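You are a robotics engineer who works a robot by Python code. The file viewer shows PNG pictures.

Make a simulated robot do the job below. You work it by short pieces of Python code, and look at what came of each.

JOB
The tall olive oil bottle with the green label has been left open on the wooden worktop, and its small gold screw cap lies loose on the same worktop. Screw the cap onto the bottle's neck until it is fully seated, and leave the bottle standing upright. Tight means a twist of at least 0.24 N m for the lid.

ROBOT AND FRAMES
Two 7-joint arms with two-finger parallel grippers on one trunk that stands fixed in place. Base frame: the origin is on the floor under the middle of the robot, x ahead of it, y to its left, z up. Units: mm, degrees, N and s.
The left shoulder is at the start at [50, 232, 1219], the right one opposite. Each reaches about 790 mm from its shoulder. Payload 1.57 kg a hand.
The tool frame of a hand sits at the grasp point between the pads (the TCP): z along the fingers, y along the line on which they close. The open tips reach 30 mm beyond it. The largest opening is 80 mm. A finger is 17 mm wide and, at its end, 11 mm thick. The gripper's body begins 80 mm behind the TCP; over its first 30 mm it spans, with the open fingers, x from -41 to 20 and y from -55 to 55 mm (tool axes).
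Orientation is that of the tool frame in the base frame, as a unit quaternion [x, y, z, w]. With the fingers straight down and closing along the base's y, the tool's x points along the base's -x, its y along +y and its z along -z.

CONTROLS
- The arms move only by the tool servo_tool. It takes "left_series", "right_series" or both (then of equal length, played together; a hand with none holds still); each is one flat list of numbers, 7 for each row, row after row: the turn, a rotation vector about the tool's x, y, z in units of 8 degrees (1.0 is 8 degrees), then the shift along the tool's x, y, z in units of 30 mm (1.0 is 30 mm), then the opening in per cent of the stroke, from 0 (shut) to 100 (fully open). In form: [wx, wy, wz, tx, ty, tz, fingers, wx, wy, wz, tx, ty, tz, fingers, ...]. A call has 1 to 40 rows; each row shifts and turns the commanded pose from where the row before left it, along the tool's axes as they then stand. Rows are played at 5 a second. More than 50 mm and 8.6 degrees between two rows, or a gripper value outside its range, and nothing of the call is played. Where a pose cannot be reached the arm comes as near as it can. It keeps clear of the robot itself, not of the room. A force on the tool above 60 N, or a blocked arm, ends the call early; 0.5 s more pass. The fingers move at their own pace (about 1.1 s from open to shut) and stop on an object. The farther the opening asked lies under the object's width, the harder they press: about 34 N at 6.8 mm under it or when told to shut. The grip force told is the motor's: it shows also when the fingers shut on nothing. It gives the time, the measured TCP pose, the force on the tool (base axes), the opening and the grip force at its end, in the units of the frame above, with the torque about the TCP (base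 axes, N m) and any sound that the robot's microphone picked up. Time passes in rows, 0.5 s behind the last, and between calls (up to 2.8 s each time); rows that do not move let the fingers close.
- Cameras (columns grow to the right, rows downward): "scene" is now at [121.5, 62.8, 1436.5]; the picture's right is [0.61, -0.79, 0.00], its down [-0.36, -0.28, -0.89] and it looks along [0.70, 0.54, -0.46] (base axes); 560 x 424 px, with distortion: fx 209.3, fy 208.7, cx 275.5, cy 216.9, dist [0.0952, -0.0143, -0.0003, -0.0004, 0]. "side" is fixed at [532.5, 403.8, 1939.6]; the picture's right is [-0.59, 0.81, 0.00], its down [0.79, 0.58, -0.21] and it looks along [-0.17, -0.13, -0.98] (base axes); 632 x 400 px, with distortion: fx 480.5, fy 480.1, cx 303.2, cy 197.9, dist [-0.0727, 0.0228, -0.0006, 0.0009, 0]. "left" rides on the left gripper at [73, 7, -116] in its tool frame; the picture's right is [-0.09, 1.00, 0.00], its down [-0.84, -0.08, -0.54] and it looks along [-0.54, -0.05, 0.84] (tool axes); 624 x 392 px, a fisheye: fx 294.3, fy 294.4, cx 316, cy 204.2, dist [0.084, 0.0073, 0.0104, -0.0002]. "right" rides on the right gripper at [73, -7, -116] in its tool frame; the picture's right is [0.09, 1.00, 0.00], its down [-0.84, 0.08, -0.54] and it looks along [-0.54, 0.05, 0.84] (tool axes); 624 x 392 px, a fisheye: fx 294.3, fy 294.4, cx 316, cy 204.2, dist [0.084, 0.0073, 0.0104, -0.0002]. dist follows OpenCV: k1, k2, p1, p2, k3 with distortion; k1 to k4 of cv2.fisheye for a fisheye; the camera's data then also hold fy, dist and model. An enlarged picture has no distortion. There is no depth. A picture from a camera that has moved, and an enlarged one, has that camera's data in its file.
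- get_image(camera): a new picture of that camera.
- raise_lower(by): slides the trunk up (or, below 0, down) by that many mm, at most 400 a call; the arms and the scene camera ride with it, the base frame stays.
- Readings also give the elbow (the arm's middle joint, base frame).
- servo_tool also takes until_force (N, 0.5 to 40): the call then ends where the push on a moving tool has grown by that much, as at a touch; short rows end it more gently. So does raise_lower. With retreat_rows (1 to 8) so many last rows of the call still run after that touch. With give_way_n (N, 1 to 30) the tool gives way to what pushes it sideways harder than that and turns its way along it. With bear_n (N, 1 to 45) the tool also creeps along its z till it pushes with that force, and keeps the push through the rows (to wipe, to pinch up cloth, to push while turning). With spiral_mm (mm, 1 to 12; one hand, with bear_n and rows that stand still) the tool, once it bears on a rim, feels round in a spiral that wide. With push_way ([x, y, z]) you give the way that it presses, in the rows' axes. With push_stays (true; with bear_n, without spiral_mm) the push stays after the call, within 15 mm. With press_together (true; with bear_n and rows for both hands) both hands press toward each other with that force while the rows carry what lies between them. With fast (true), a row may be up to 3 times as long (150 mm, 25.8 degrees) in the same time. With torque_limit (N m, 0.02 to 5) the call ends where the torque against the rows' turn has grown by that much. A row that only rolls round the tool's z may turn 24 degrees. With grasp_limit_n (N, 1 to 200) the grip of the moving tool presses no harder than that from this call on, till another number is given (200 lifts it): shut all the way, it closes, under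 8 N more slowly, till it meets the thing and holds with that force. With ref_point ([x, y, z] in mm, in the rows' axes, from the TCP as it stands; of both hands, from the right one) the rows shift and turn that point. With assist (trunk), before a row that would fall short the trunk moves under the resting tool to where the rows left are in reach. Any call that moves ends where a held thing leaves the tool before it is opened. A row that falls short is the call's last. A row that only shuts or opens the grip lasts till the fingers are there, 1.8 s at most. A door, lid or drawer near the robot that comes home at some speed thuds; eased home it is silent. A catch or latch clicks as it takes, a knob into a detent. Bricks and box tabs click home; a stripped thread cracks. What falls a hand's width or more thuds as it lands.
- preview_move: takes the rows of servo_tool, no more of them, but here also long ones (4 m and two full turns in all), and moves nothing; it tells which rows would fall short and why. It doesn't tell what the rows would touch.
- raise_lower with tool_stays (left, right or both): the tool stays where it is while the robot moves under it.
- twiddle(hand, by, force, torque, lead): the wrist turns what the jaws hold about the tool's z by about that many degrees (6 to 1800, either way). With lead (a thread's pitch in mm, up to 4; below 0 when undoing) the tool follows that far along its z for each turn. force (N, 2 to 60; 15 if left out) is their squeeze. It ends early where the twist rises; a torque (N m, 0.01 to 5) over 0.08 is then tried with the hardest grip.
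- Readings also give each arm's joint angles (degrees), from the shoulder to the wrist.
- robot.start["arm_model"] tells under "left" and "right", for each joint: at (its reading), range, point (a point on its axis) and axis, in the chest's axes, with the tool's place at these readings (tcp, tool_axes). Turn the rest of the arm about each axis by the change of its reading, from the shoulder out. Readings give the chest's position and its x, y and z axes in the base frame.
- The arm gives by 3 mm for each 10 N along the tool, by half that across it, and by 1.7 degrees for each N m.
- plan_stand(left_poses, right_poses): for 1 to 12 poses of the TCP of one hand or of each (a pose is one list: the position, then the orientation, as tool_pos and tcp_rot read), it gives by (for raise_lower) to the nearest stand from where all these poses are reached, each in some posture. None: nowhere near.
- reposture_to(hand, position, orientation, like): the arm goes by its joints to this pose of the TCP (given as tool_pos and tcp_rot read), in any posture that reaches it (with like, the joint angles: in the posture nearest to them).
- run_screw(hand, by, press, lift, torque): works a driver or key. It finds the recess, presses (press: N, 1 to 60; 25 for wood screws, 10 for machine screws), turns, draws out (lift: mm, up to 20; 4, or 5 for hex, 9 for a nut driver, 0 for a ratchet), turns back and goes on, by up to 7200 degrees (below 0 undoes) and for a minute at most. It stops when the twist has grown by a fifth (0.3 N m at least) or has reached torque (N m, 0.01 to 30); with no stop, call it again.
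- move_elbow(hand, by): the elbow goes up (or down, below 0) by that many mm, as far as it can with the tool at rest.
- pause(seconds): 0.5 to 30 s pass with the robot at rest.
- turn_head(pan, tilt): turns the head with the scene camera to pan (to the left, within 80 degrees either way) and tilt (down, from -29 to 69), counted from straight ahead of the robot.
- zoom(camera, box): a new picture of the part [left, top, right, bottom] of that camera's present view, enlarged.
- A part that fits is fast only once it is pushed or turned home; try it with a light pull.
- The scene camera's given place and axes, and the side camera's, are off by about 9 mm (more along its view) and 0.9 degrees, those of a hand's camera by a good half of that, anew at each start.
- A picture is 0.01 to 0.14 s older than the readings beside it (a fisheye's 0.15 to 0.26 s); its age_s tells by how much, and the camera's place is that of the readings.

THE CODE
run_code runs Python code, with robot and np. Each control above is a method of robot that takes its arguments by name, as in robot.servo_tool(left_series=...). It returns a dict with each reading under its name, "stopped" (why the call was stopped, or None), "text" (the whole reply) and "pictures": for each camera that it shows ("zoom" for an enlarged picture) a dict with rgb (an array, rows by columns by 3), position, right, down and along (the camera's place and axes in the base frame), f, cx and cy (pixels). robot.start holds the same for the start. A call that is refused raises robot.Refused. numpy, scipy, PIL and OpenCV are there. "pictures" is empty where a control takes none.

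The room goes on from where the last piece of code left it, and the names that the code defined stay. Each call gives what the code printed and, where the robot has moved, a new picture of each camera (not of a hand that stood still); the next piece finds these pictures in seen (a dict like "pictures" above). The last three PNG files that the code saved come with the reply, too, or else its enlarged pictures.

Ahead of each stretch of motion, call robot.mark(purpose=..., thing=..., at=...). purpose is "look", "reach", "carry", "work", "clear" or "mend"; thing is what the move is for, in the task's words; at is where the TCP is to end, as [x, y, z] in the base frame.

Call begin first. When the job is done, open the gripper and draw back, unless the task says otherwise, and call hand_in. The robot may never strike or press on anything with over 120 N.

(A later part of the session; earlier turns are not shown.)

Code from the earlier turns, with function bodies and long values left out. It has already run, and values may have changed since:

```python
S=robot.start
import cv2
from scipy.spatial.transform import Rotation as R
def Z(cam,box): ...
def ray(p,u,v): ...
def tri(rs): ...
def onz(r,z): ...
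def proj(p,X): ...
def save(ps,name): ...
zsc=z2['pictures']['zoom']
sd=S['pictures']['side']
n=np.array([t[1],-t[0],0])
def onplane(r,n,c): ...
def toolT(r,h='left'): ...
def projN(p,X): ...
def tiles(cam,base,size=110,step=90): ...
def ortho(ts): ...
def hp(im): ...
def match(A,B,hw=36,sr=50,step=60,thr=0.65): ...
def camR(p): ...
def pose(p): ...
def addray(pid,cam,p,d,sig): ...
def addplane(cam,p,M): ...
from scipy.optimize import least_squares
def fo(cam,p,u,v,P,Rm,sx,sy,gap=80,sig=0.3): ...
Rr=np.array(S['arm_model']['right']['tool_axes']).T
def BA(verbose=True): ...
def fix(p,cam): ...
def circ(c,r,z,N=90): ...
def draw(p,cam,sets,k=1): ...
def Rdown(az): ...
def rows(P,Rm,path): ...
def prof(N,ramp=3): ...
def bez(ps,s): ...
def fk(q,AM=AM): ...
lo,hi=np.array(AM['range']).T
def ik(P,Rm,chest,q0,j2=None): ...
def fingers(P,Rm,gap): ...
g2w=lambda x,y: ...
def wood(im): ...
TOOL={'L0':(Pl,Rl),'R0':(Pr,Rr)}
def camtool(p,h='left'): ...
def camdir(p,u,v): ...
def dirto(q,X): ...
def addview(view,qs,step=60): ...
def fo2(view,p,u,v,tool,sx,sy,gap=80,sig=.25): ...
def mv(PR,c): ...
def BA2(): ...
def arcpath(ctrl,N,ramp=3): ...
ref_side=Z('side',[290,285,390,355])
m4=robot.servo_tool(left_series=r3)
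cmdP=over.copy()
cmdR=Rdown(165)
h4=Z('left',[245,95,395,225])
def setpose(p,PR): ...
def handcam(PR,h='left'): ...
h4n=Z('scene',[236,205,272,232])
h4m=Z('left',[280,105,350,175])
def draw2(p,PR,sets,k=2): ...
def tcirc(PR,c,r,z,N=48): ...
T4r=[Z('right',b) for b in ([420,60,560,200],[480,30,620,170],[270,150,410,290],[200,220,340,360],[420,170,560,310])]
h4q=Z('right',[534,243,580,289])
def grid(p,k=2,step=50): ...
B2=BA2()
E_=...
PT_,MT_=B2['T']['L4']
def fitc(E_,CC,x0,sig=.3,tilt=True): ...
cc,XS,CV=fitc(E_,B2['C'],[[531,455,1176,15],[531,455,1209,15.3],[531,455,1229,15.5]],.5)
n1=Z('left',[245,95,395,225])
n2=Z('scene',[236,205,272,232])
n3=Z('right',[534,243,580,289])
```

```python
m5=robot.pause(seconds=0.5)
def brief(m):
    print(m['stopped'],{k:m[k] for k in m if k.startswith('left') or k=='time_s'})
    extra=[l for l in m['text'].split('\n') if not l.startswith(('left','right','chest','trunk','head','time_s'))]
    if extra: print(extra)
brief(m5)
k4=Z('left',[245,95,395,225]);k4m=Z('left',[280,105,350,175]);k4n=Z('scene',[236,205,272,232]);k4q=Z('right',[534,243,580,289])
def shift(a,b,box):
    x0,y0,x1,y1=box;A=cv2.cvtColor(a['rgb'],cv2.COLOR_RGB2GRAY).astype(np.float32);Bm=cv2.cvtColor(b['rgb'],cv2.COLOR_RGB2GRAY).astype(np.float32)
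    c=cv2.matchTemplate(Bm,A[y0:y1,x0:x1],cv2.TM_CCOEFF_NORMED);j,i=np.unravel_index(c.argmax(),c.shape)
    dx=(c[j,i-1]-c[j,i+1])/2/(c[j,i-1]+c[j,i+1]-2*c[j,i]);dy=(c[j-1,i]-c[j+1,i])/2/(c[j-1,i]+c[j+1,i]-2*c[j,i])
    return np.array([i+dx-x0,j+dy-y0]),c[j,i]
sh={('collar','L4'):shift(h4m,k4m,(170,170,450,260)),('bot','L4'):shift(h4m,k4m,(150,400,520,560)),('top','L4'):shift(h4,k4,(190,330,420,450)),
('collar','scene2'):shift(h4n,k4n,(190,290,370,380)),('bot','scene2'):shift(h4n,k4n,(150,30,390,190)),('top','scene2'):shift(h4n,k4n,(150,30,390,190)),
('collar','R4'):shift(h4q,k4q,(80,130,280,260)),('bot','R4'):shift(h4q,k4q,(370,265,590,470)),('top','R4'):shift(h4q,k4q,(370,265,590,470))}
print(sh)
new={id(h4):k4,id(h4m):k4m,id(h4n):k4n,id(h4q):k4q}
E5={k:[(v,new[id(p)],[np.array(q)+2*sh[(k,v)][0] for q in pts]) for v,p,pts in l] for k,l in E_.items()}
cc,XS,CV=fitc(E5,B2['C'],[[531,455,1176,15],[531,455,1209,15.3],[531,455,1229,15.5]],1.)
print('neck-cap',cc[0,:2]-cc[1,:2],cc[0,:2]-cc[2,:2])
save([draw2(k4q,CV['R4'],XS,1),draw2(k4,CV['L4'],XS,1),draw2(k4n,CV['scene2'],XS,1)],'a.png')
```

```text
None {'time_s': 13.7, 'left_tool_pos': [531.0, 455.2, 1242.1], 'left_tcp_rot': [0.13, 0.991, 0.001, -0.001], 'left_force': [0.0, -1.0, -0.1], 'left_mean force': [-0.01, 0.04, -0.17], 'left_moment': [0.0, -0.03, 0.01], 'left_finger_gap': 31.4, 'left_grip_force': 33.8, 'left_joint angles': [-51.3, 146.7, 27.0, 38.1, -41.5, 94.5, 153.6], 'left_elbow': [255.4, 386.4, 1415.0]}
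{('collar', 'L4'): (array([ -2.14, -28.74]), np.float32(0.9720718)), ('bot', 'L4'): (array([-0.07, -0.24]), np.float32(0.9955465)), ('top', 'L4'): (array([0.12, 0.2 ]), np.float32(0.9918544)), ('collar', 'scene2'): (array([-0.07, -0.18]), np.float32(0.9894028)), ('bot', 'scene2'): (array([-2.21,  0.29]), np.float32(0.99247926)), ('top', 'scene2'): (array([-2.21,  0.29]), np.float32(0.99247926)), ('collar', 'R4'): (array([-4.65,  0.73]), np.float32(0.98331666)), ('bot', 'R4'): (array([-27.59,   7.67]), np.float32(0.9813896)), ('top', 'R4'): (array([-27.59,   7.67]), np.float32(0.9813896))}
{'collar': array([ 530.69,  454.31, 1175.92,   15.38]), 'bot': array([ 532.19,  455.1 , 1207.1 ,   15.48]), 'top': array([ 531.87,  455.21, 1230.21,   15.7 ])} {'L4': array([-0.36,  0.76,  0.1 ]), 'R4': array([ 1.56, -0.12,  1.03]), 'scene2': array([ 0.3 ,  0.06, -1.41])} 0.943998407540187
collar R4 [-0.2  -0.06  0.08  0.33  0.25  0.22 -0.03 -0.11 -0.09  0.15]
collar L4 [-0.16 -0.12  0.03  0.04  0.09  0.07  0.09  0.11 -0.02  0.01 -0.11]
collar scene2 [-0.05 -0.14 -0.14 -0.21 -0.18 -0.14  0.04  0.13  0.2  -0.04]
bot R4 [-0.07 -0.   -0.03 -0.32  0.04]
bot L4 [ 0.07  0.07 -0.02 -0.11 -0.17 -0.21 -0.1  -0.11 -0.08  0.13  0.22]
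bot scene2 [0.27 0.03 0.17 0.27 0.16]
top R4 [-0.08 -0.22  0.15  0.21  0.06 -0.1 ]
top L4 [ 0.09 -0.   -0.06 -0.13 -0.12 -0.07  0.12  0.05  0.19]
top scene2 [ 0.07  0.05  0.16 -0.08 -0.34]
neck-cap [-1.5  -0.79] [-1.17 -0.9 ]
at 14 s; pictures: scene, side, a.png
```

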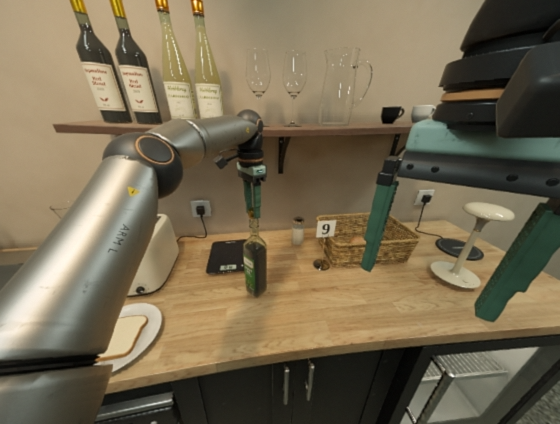

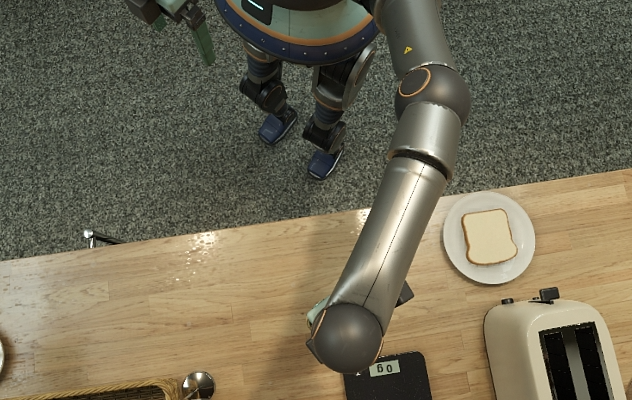

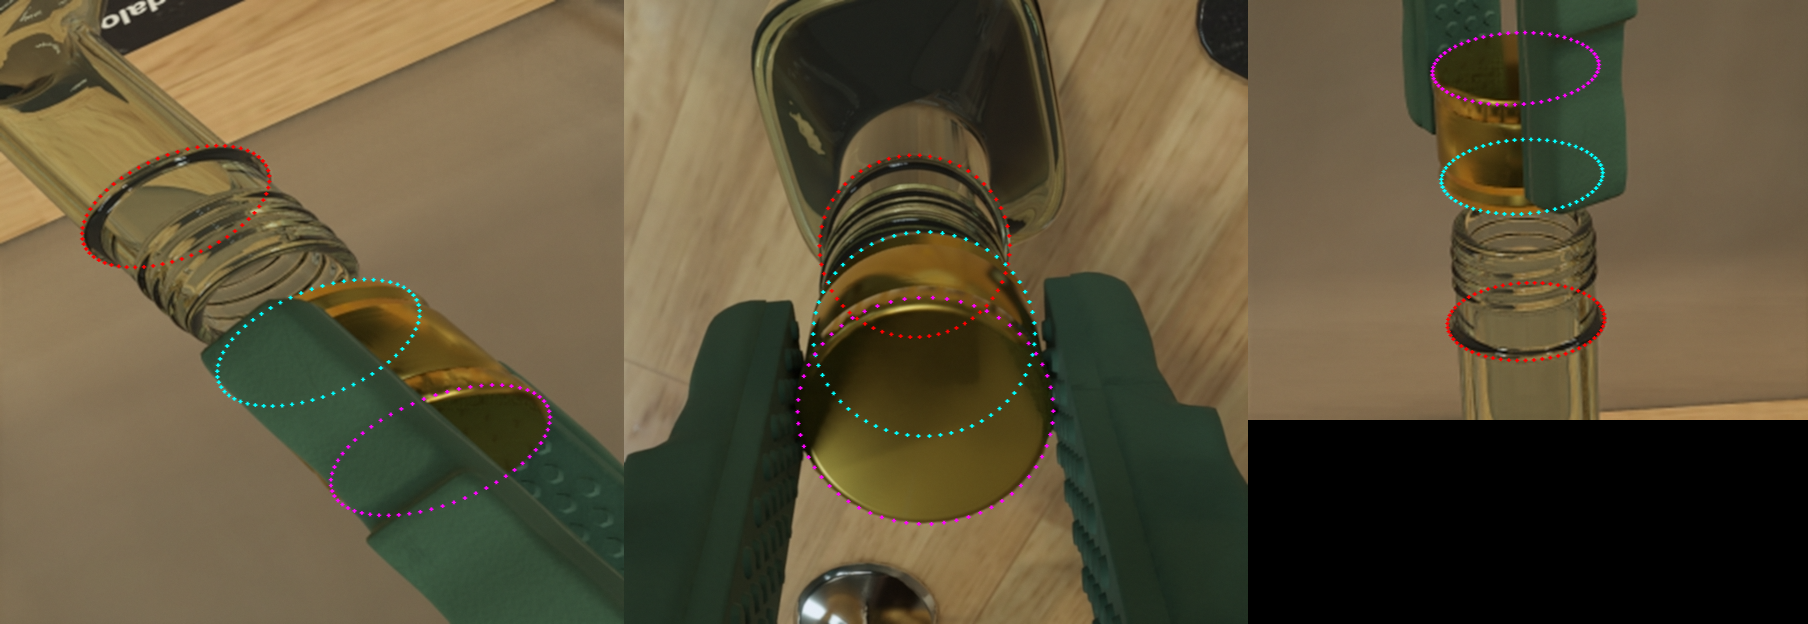

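```python
e=B2['E']['left'];Pc,Mc=CV['L4'];Mt=Mc@e[1].T;Pt=Pc-Mt@e[0];print('cap in tool',(cc[:,:3]-Pt)@Mt)
dz=[2.5,5.5,8.5,11,13,15,17,19,21,23,24.5,26,27.5,29,30.5,32]
path=[(cmdP+np.r_[np.array([-1.4,-0.85])*min(1,(i+1)/2),-d],cmdR,0) for i,d in enumerate(dz)]
robot.mark(purpose='carry',thing='gold screw cap',at=[529.6,454.4,1214.])
m6=robot.servo_tool(left_series=rows(cmdP,cmdR,path),until_force=4)
brief(m6)
def look(name='a.png'):
    a=Z('left',[245,95,395,225]);b=Z('scene',[236,209,272,236]);c=Z('right',[526,236,572,282]);save([a,b,c],name);return a,b,c
L6=look()
```

```text
cap in tool [[-0.38 -1.23 66.76]
 [-1.53 -0.01 35.58]
 [-1.13  0.05 12.48]]
stopped in row 13 (left hand): the force on the tool changed by as much as was asked; the commanded pose now lies on the row's line, as far along as the tool got {'time_s': 16.9, 'left_tool_pos': [530.5, 453.7, 1215.6], 'left_tcp_rot': [0.132, 0.991, 0.0, 0.0], 'left_force': [-0.2, 0.5, -1.0], 'left_moment': [-0.02, -0.05, 0.0], 'left_finger_gap': 31.4, 'left_grip_force': 34.3, 'left_joint angles': [-50.5, 144.6, 25.9, 45.0, -42.0, 89.5, 155.8], 'left_elbow': [249.8, 399.0, 1414.9], "left joints allow a turn about the tool's z of": [330.0, -10.0]}
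["stopped in row 13 (left hand): the force on the tool changed by as much as was asked; the commanded pose now lies on the row's line, as far along as the tool got"]
at 17 s; pictures: scene, left, side, a.png
```

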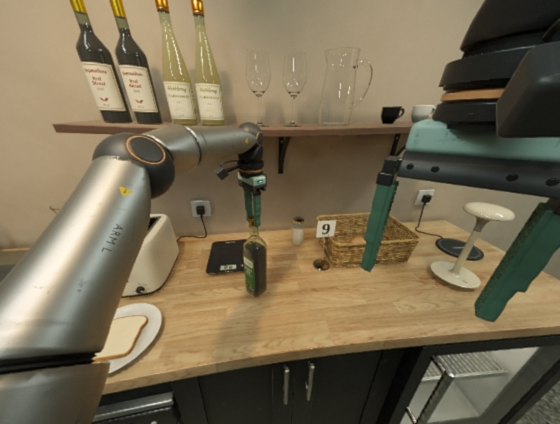

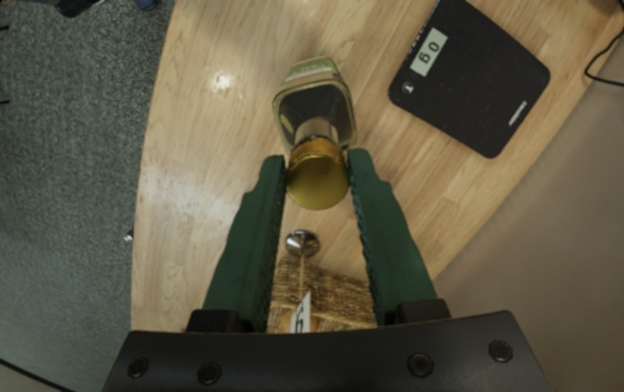

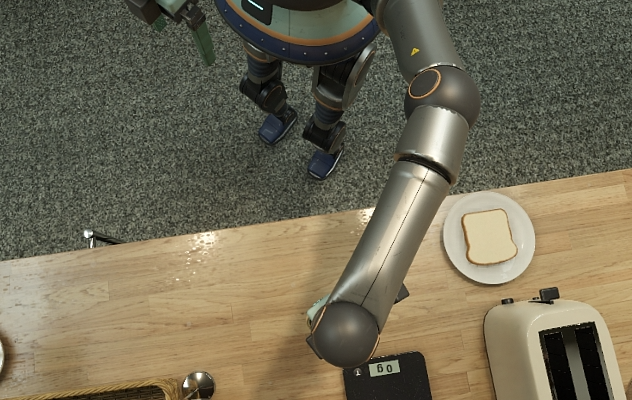

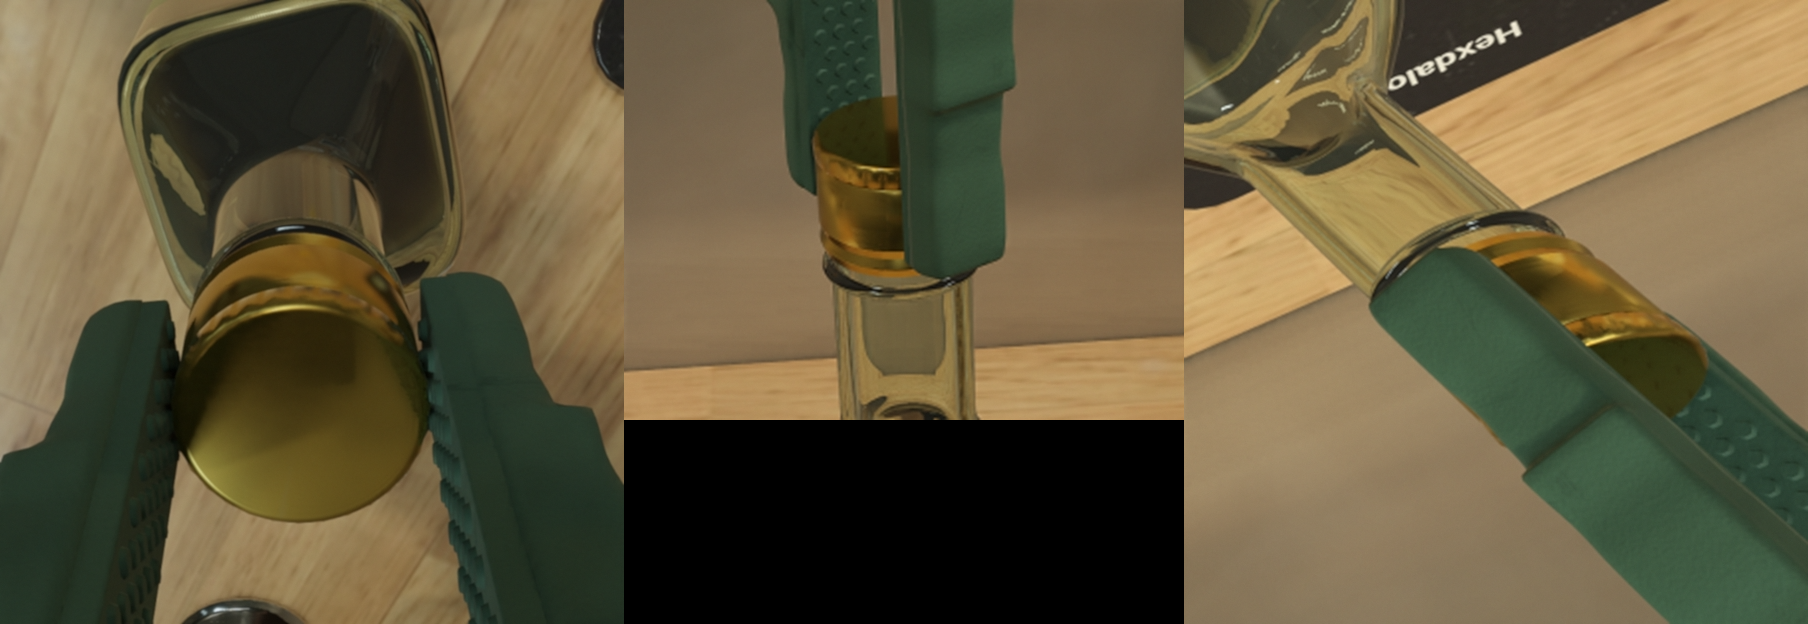

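```python
base0=Z('scene',[228,262,284,304])
steps=[6,12]+[16]*14+[12,10]+[8]*7
print(sum(steps))
r7=sum([[0,0,s/8,0,0,0,0] for s in steps],[])
robot.mark(purpose='work',thing='gold screw cap',at=[530.5,453.7,1212.])
m7=robot.servo_tool(left_series=r7,bear_n=15,torque_limit=0.2,ref_point=[-0.7,0,0])
brief(m7)
L7=look();base1=Z('scene',[228,262,284,304]);save([base0,base1],'b.png')
```

```text
320
None {'time_s': 23.5, 'left_tool_pos': [531.1, 450.6, 1212.9], 'left_tcp_rot': [-0.218, 0.976, -0.002, 0.003], 'left_force': [-1.9, -1.7, 14.4], 'left_moment': [0.14, 0.16, 0.12], 'left_finger_gap': 31.4, 'left_grip_force': 34.6, 'left_joint angles': [-56.7, 137.9, 49.1, 46.0, -61.0, 94.8, -158.3], 'left_elbow': [247.3, 418.1, 1386.0], "left joints allow a turn about the tool's z of": [10.0, -330.0]}
at 23 s; pictures: scene, left, side, a.png, b.png
```

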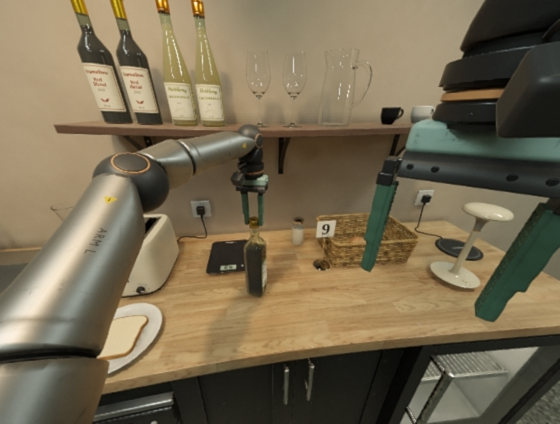

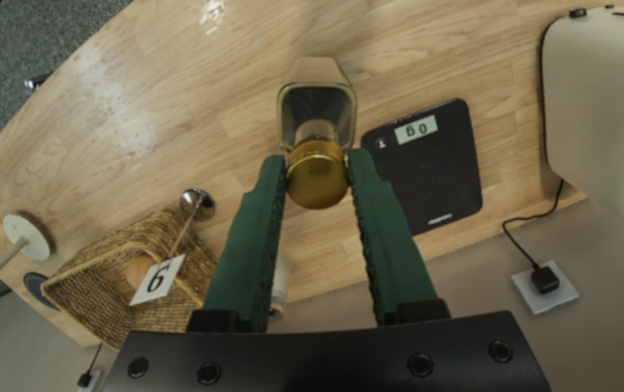

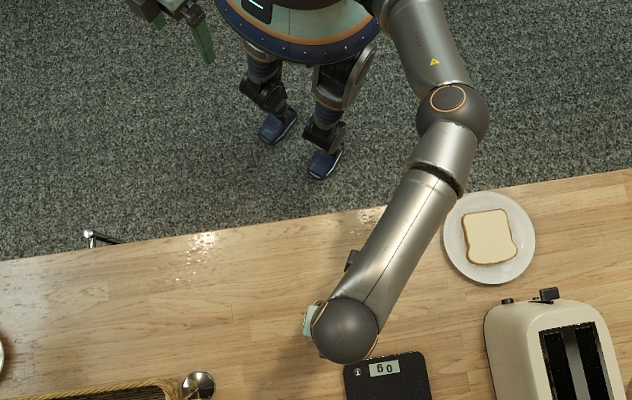

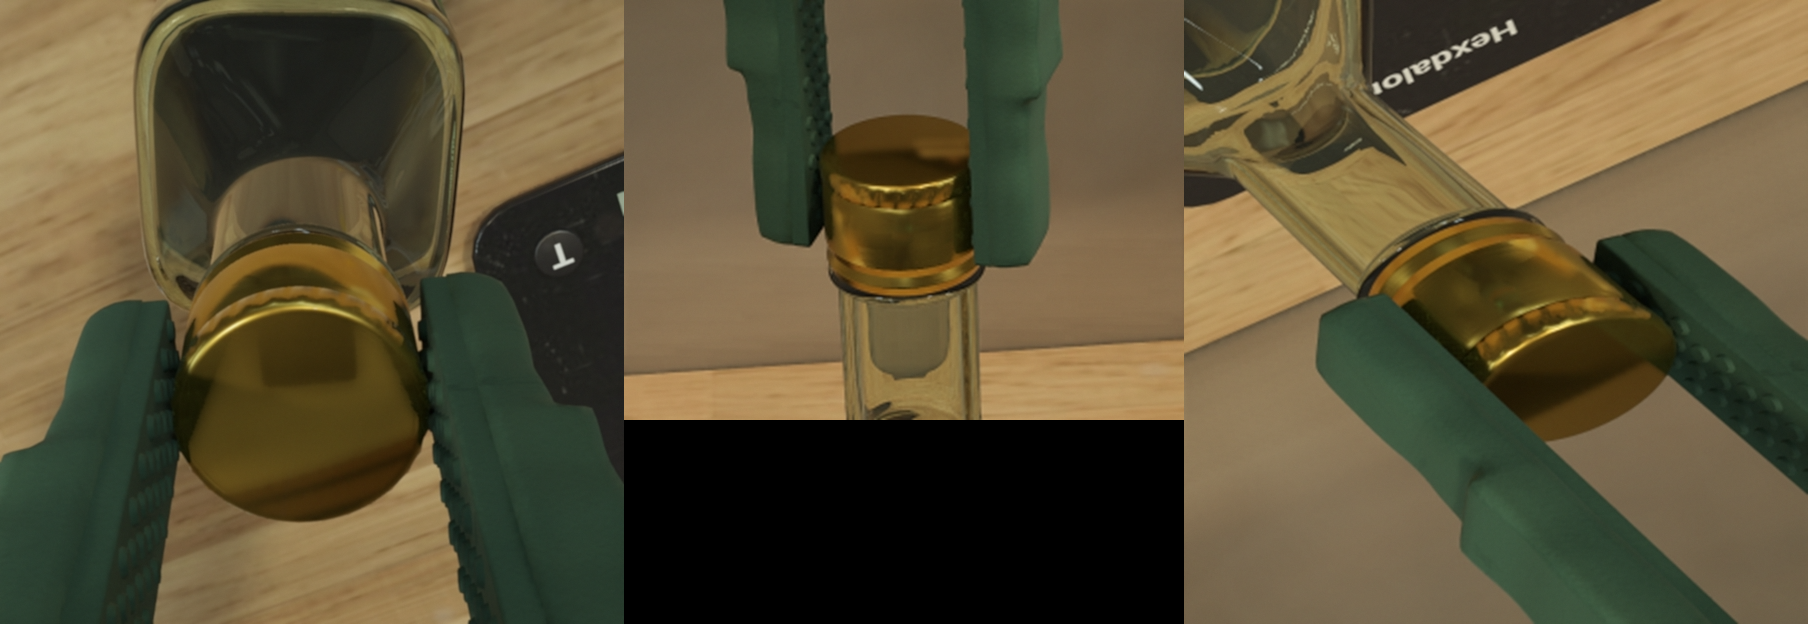

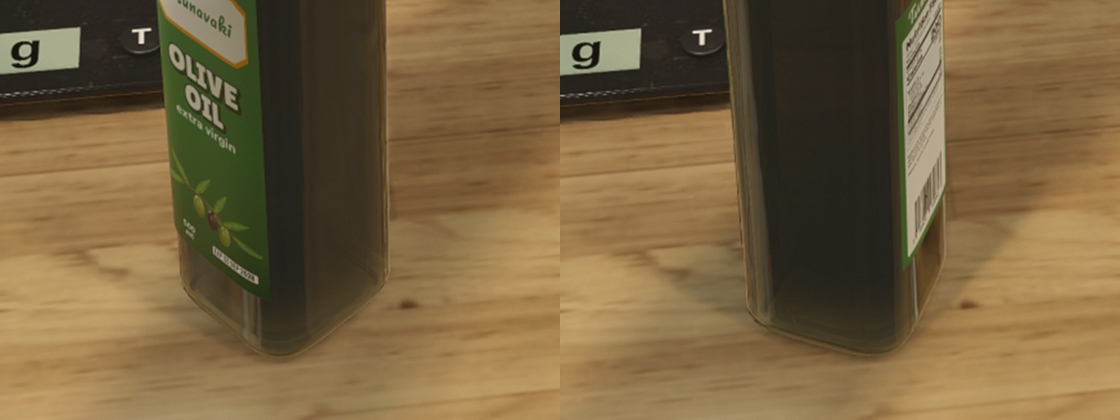

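```python
def rsq(c,w,rc,yaw,z,N=6):
    pts=[]
    for k in range(4):
        a0=np.radians(yaw+90*k);cc_=np.array(c[:2])+(w/2-rc)*np.sqrt(2)*np.array([np.cos(a0+np.pi/4),np.sin(a0+np.pi/4)])
        arc=[cc_+rc*np.array([np.cos(a),np.sin(a)]) for a in np.linspace(a0,a0+np.pi/2,N)]
        pts+=arc+[arc[-1]+(w-2*rc)*s*np.array([np.cos(a0+np.pi),np.sin(a0+np.pi)]) for s in np.linspace(0,1,9)[1:-1]]
    return np.c_[np.array(pts),np.full(len(pts),z)]
bz=Z('scene',[195,210,315,300]);ZT=B2['zt']
c0=[530.5,454.6]
ms=lambda c,yaw,dz=0:[rsq(c,58,11,yaw,z+dz) for z in (ZT+4,1000,1060,1110)]
save([draw2(zsc,B2['C']['scene'],ms(c0,173)),draw2(bz,B2['C']['scene2'],ms([530.5,453.5],116))],'a.png')
save([draw2(ref_side,B2['C']['side'],ms(c0,173)[3:],1),draw2(L7[0],handcam((np.array([530.3,452.5,1213]),Rdown(205))),ms([530.5,453.5],116)[3:],1)],'b.png')
AR=S['arm_model']['right']
def ikr(P,Rm,chest,q0):
    def f(q):
        p,M,_=fk(q,AR);r=[*(p+chest-P),*(np.degrees(R.from_matrix(M.T@Rm).as_rotvec())*3)]
        return np.r_[r,0.3/(np.minimum(q-lo,hi-q)+1),(q-q0)*1e-3]
    s=least_squares(f,np.clip(q0,lo+.5,hi-.5),bounds=(lo,hi));return s.x,np.abs(s.fun[:6]).max().round(1),fk(s.x,AR)[2][3]+chest
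def Rside(az,pitch,up):
    a,p=np.radians([az,pitch]);z=np.array([np.cos(a)*np.cos(p),np.sin(a)*np.cos(p),-np.sin(p)]);y=up*np.array([np.sin(a),-np.cos(a),0]);return np.stack([np.cross(y,z),y,z],1)
PR_,RR_=toolT(m7,'right');print(PR_)
from scipy.spatial.transform import Slerp
for up in (1,-1):
    for pitch in (15,25):
        Rt=Rside(66,pitch,up);Pg=np.array([470,370,1065.])-8*Rt[:,2];Pp=Pg-75*Rt[:,2]
        sl=Slerp([0,1],R.from_matrix([RR_,Rt]));q=np.array(m7['right_joint angles'],float)
        pa=[(PR_+(Pp-PR_)*s,sl(s).as_matrix(),100) for s in np.linspace(0,1,11)[1:]]+[(Pg,Rt,100)]
        for p_,M_,_ in pa: q,er,el=ikr(p_,M_,np.array([0,0,1271.4]),q)
        print(up,pitch,np.degrees(R.from_matrix(RR_.T@Rt).magnitude()).round(),q,er,el,robot.preview_move(right_series=rows(PR_,RR_,pa))['text'])
```

```text
[ 341.    53.5 1362.4]
1 15 129.0 [  65.69  -23.    -90.03   50.23   20.78  -11.3  -132.52] 8.3 [ 289.98  -98.62 1162.99] right hand would fall short: row 11 (row 11: joint 2 at its end (1 is at the shoulder); short by 15.0 mm and 0.0 degrees; the last pose is in reach with the trunk moved by -150.0 mm; with assist the robot looks for a place from which the rows are in reach)
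1 25 125.0 [  70.54  -23.    -90.03   52.05   46.01  -20.29 -152.31] 14.5 [ 298.28  -98.62 1183.63] right hand would fall short: row 11 (row 11: joint 2 at its end (1 is at the shoulder); short by 21.0 mm and 0.0 degrees; no clear posture reaches the last pose from here; with assist the robot looks for a place from which the rows are in reach)
-1 15 97.0 [  65.72  -23.    -89.99   50.28 -159.13   11.35 -132.61] 8.3 [ 290.03  -98.62 1163.1 ] right hand would fall short: row 11 (row 11: the arm would meet the robot's body; short by 13.0 mm and 0.0 degrees; the last pose is in reach with the trunk moved by -100.0 mm; with assist the robot looks for a place from which the rows are in reach)
-1 25 90.0 [  70.56  -23.    -89.98   52.06 -133.95   20.33 -152.36] 14.5 [ 298.31  -98.62 1183.74] right hand would fall short: row 11 (row 11: joint 2 at its end (1 is at the shoulder); short by 24.0 mm and 0.0 degrees; no clear posture reaches the last pose from here; with assist the robot looks for a place from which the rows are in reach)
at 23 s; pictures: scene, side, b.png
```

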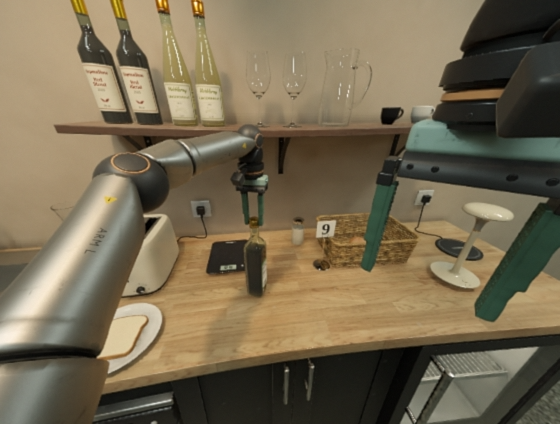

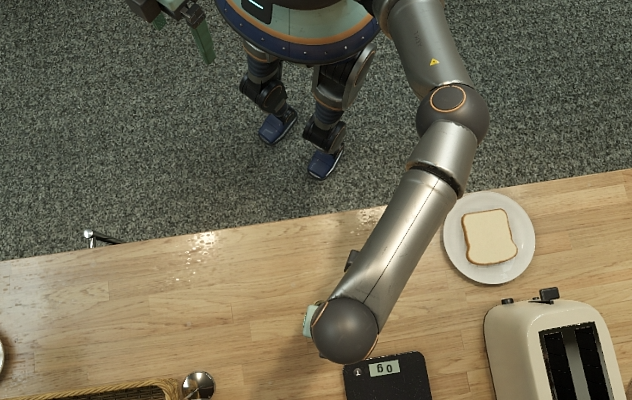

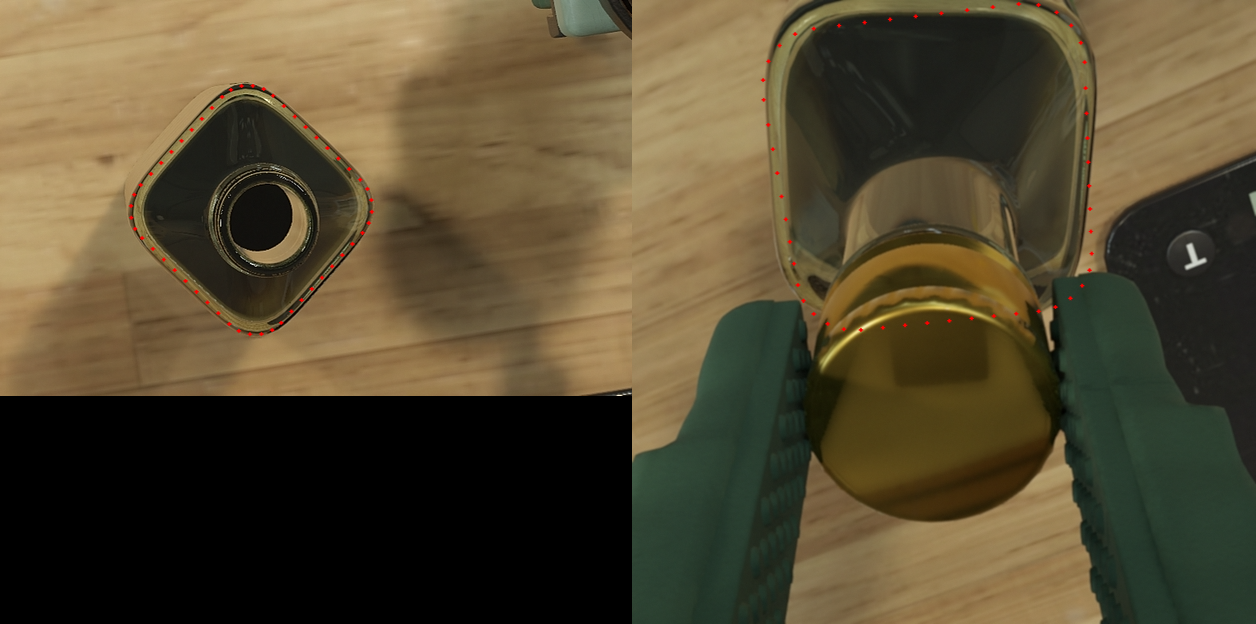

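```python
for H_,az,pitch in (((500,335),62,18),((510,320),60,18),((520,305),58,18),((540,290),55,18)):
  for up in (-1,1):
    Rt=Rside(az,pitch,up);Pg=np.array([*H_,1080.])-10*Rt[:,2];Pp=Pg-70*Rt[:,2]
    sl=Slerp([0,1],R.from_matrix([RR_,Rt]));q=np.array(m7['right_joint angles'],float)
    pa=[(PR_+(Pp-PR_)*s,sl(s).as_matrix(),100) for s in np.linspace(0,1,11)[1:]]+[(Pg,Rt,100)]
    PL_=np.array([530.5,452.5,1213.]);RL_=Rdown(205)
    pl=[(PL_+(np.array([*H_,1223])-PL_)*s,Rdown(205+(az+90-112)*s),0) for s in list(np.linspace(0,1,11)[1:])+[1]]
    for p_,M_,_ in pa: q,er,el=ikr(p_,M_,np.array([0,0,1271.4]),q)
    print(H_,round(np.array([*H_,0])@n),up,q,er,el,robot.preview_move(right_series=rows(PR_,RR_,pa),left_series=rows(PL_,RL_,pl))['text'])
ms=lambda c,yaw,dz=0:[rsq(c,60,12,yaw,z+dz) for z in (ZT+4,1000,1060,1110)]
save([draw2(zsc,B2['C']['scene'],ms(c0,173)),draw2(bz,B2['C']['scene2'],ms([530.5,453.5],112))],'d.png')
print(onz(ray(setpose(sd,B2['C']['side']),230,226),ZT)@n)
```

```text
(500, 335) 591 -1 [  69.87  -19.06  -88.72   54.3  -150.42   17.74 -137.26] 0.0 [ 305.43 -117.03 1178.25] every row is in reach
(500, 335) 591 1 [  68.27  -19.12  -86.23   54.31 -149.3    18.53   38.4 ] 0.0 [ 302.93 -116.76 1171.97] every row is in reach
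(510, 320) 588 -1 [  67.2   -16.72  -84.42   57.09 -152.78   20.63 -139.81] 0.0 [ 305.53 -128.3  1166.07] every row is in reach
(510, 320) 588 1 [  84.07  -18.8  -110.28   57.06    6.2   -15.19  -85.83] 0.0 [ 320.61 -119.41 1236.3 ] every row is in reach
(520, 305) 584 -1 [  64.    -14.84  -79.47   59.53 -154.61   23.48 -143.67] 0.0 [ 303.   -137.69 1152.06] every row is in reach
(520, 305) 584 1 [  87.34  -17.65 -114.67   59.5     0.76  -17.05  -74.34] 0.0 [ 324.5  -125.49 1250.25] every row is in reach
(540, 290) 588 -1 [  61.89  -14.3   -74.99   58.85 -156.21   25.   -146.62] 0.0 [ 300.   -140.66 1143.72] every row is in reach
(540, 290) 588 1 [  88.64  -17.02 -116.88   58.82    0.05  -17.97  -70.24] 0.0 [ 326.15 -128.84 1255.78] every row is in reach
475.2187036910447
at 23 s; pictures: scene, side
```

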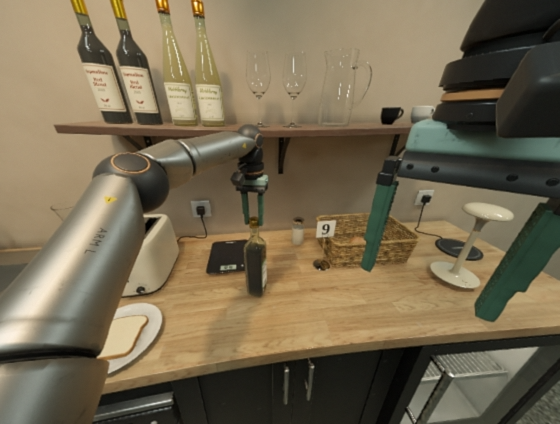

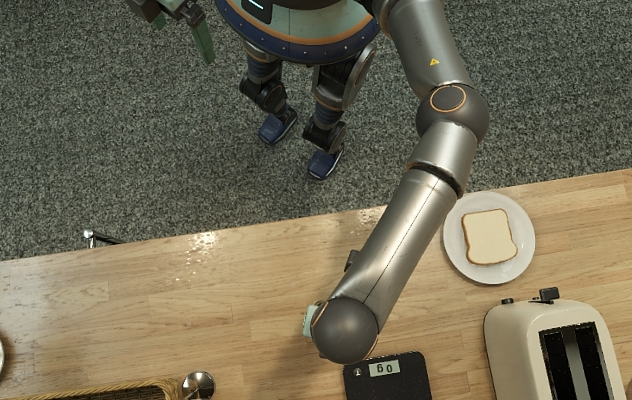

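```python
robot.mark(purpose='carry',thing='olive oil bottle',at=[503.,330.,1223.])
m8=robot.servo_tool(left_series=sum([[0,0,0,0,0,-d/30,0] for d in (4,6,5)],[]))
brief(m8)
L8=look();bz8=Z('scene',[195,210,315,300])
save([draw2(bz,B2['C']['scene2'],ms([530.5,453.5],112)),draw2(bz8,B2['C']['scene2'],ms([530.5,453.5],112,m8['left_tool_pos'][2]-1213))],'b.png')
```

```text
None {'time_s': 24.5, 'left_tool_pos': [529.2, 453.9, 1214.8], 'left_tcp_rot': [-0.216, 0.976, -0.002, -0.001], 'left_force': [0.2, 0.9, -7.6], 'left_moment': [-0.01, 0.02, 0.01], 'left_finger_gap': 31.4, 'left_grip_force': 33.9, 'left_joint angles': [-56.6, 138.5, 48.8, 44.7, -60.7, 95.8, -159.3], 'left_elbow': [246.9, 415.8, 1386.9], "left joints allow a turn about the tool's z of": [10.0, -330.0]}
at 25 s; pictures: scene, side, a.png
```

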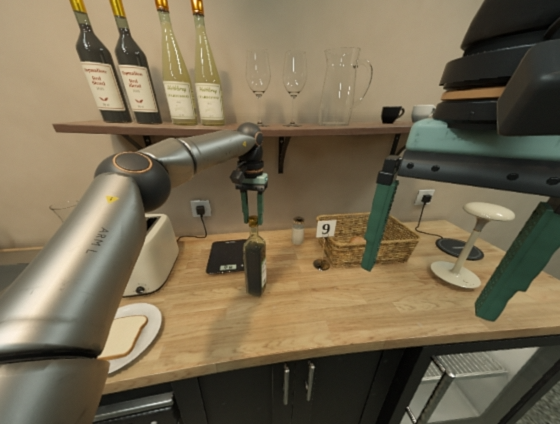

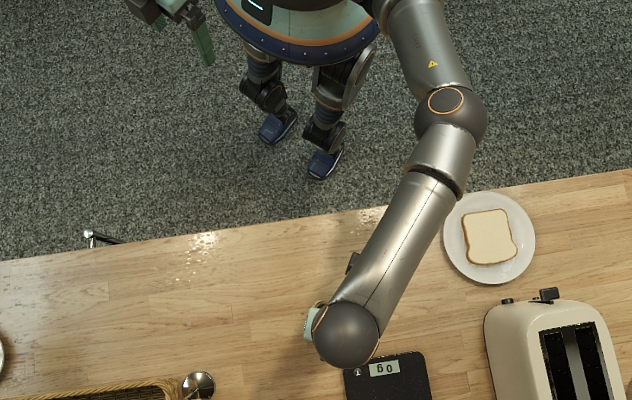

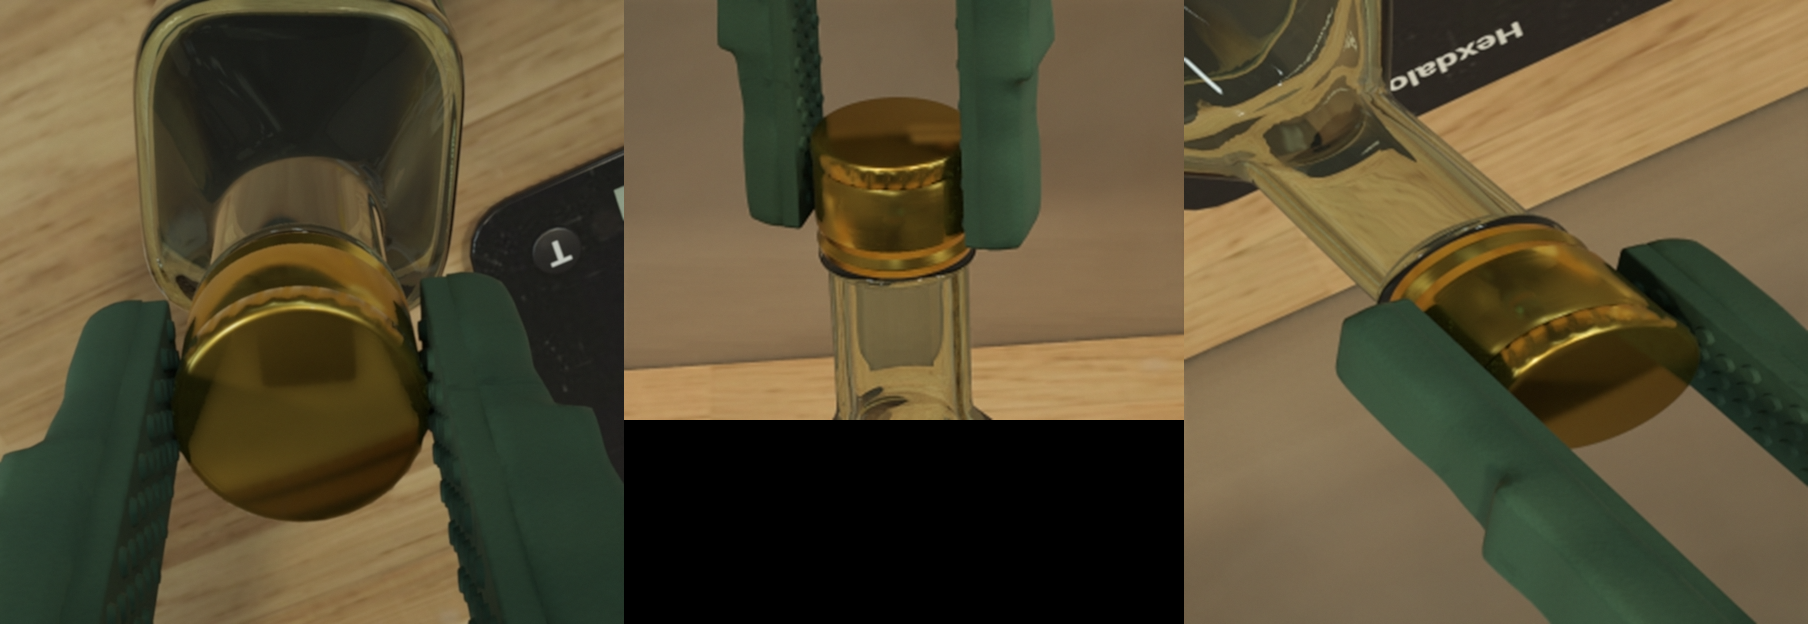

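```python
PL_=np.array([529.3,454.,1215.]);RL_=Rdown(205)
PR_=np.array([343.,54.6,1361.3]);RR_=Rr
H_=np.array([503.,332.]);AZ=64
Rt=Rside(AZ,21,-1);Pg=np.array([*H_,1085.])-10*Rt[:,2];Pp=Pg-70*Rt[:,2]
sl=Slerp([0,1],R.from_matrix([RR_,Rt]))
pa=[(p,sl(min(1,s)).as_matrix(),100) for p,s in arcpath([PR_,Pp-110*Rt[:,2],Pp],16,4)]
pl=[(np.r_[PL_[:2]+(H_-PL_[:2])*s,1215+11*min(1,(i+1)/3)],Rdown(205+42*s),0) for i,s in enumerate(list(prof(14,5))+[1,1])]
ra,rl=rows(PR_,RR_,pa),rows(PL_,RL_,pl)
pv=robot.preview_move(right_series=rows(PR_,RR_,pa+[(Pg,Rt,100)]),left_series=rows(PL_,RL_,pl+[pl[-1]]))['text'];print(pv)
if pv.startswith('every'):
    robot.mark(purpose='carry',thing='olive oil bottle',at=[503.,332.,1226.])
    m9=robot.servo_tool(left_series=rl,right_series=ra)
    print(m9['text'])
```

```text
every row is in reach
time_s: 28.3
left_tool_pos: [504.8, 332.3, 1230.4]
left_tcp_rot: [-0.551, 0.834, 0.0, 0.0]
left_force: [-0.2, 0.1, -6.9]
left_moment: [0.0, -0.03, 0.01]
left_finger_gap: 31.4
left_grip_force: 33.9
left_joint angles: [-45.8, 140.6, 46.6, 70.9, -55.6, 90.8, -94.3]
left_elbow: [230.2, 408.5, 1427.9]
right_tool_pos: [471.7, 266.6, 1113.7]
right_tcp_rot: [-0.436, 0.7, 0.299, 0.48]
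right_force: [-0.4, 0.4, -0.6]
right_moment: [0.02, 0.0, 0.0]
right_finger_gap: 80.0
right_grip_force: 0.0
right_joint angles: [89.3, -5.9, -104.9, 79.2, -157.2, 21.0, -104.2]
right_elbow: [340.3, -184.2, 1257.6]
left joints allow a turn about the tool's z of: [80.0, -270.0]
right joints allow a turn about the tool's z of: [150.0, -80.0]
trunk travel left (down, up): [-440.0, 3.0]
chest position: [1.7, 0.2, 1269.7]
chest axes: [[1.0, 0.0, -0.0006], [0.0, 1.0, -0.0005], [0.0006, 0.0005, 1.0]]
head pan, tilt: [37.6, 27.2]
at 28 s; pictures: scene, right, left, side
```

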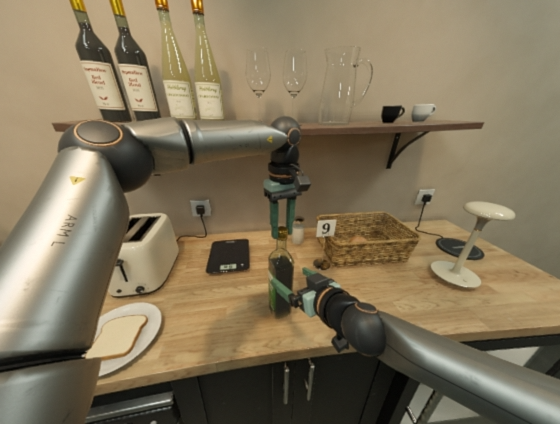

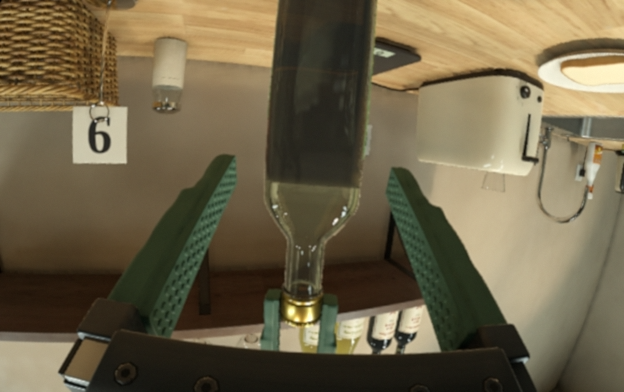

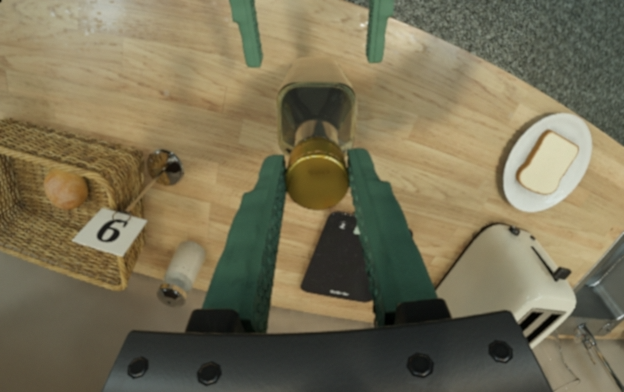

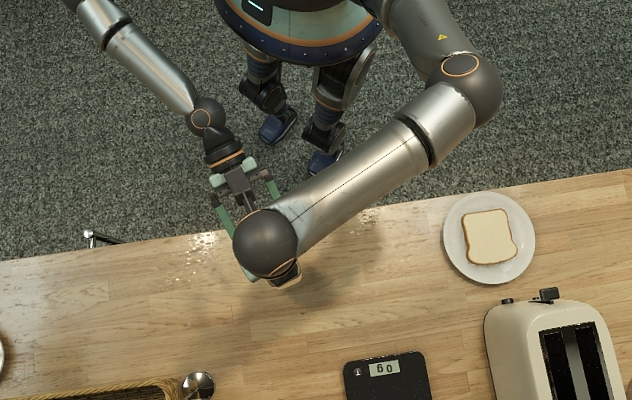

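```python
q9=Z('right',[170,60,450,340])
TR9=toolT(m9,'right');TL9=toolT(m9)
lift=TL9[0][2]-1212
cb=TL9[0][:2]
mod=[rsq(cb,60,12,154,z+lift) for z in (1000,1060,1110)]+[circ(cb,15.7,1199.5+lift,36),fingers(*TR9,80)]
save([draw2(q9,handcam(TR9,'right'),mod)],'e.png')
q9l=Z('left',[225,0,405,180])
save([draw2(q9l,handcam(TL9),[mod[2],mod[4]])],'f.png')
print('left tcp in right tool',TR9[1].T@(np.r_[cb,1085]-TR9[0]))
```

```text
left tcp in right tool [ 0.26 -0.74 78.96]
at 28 s; pictures: e.png, f.png
```

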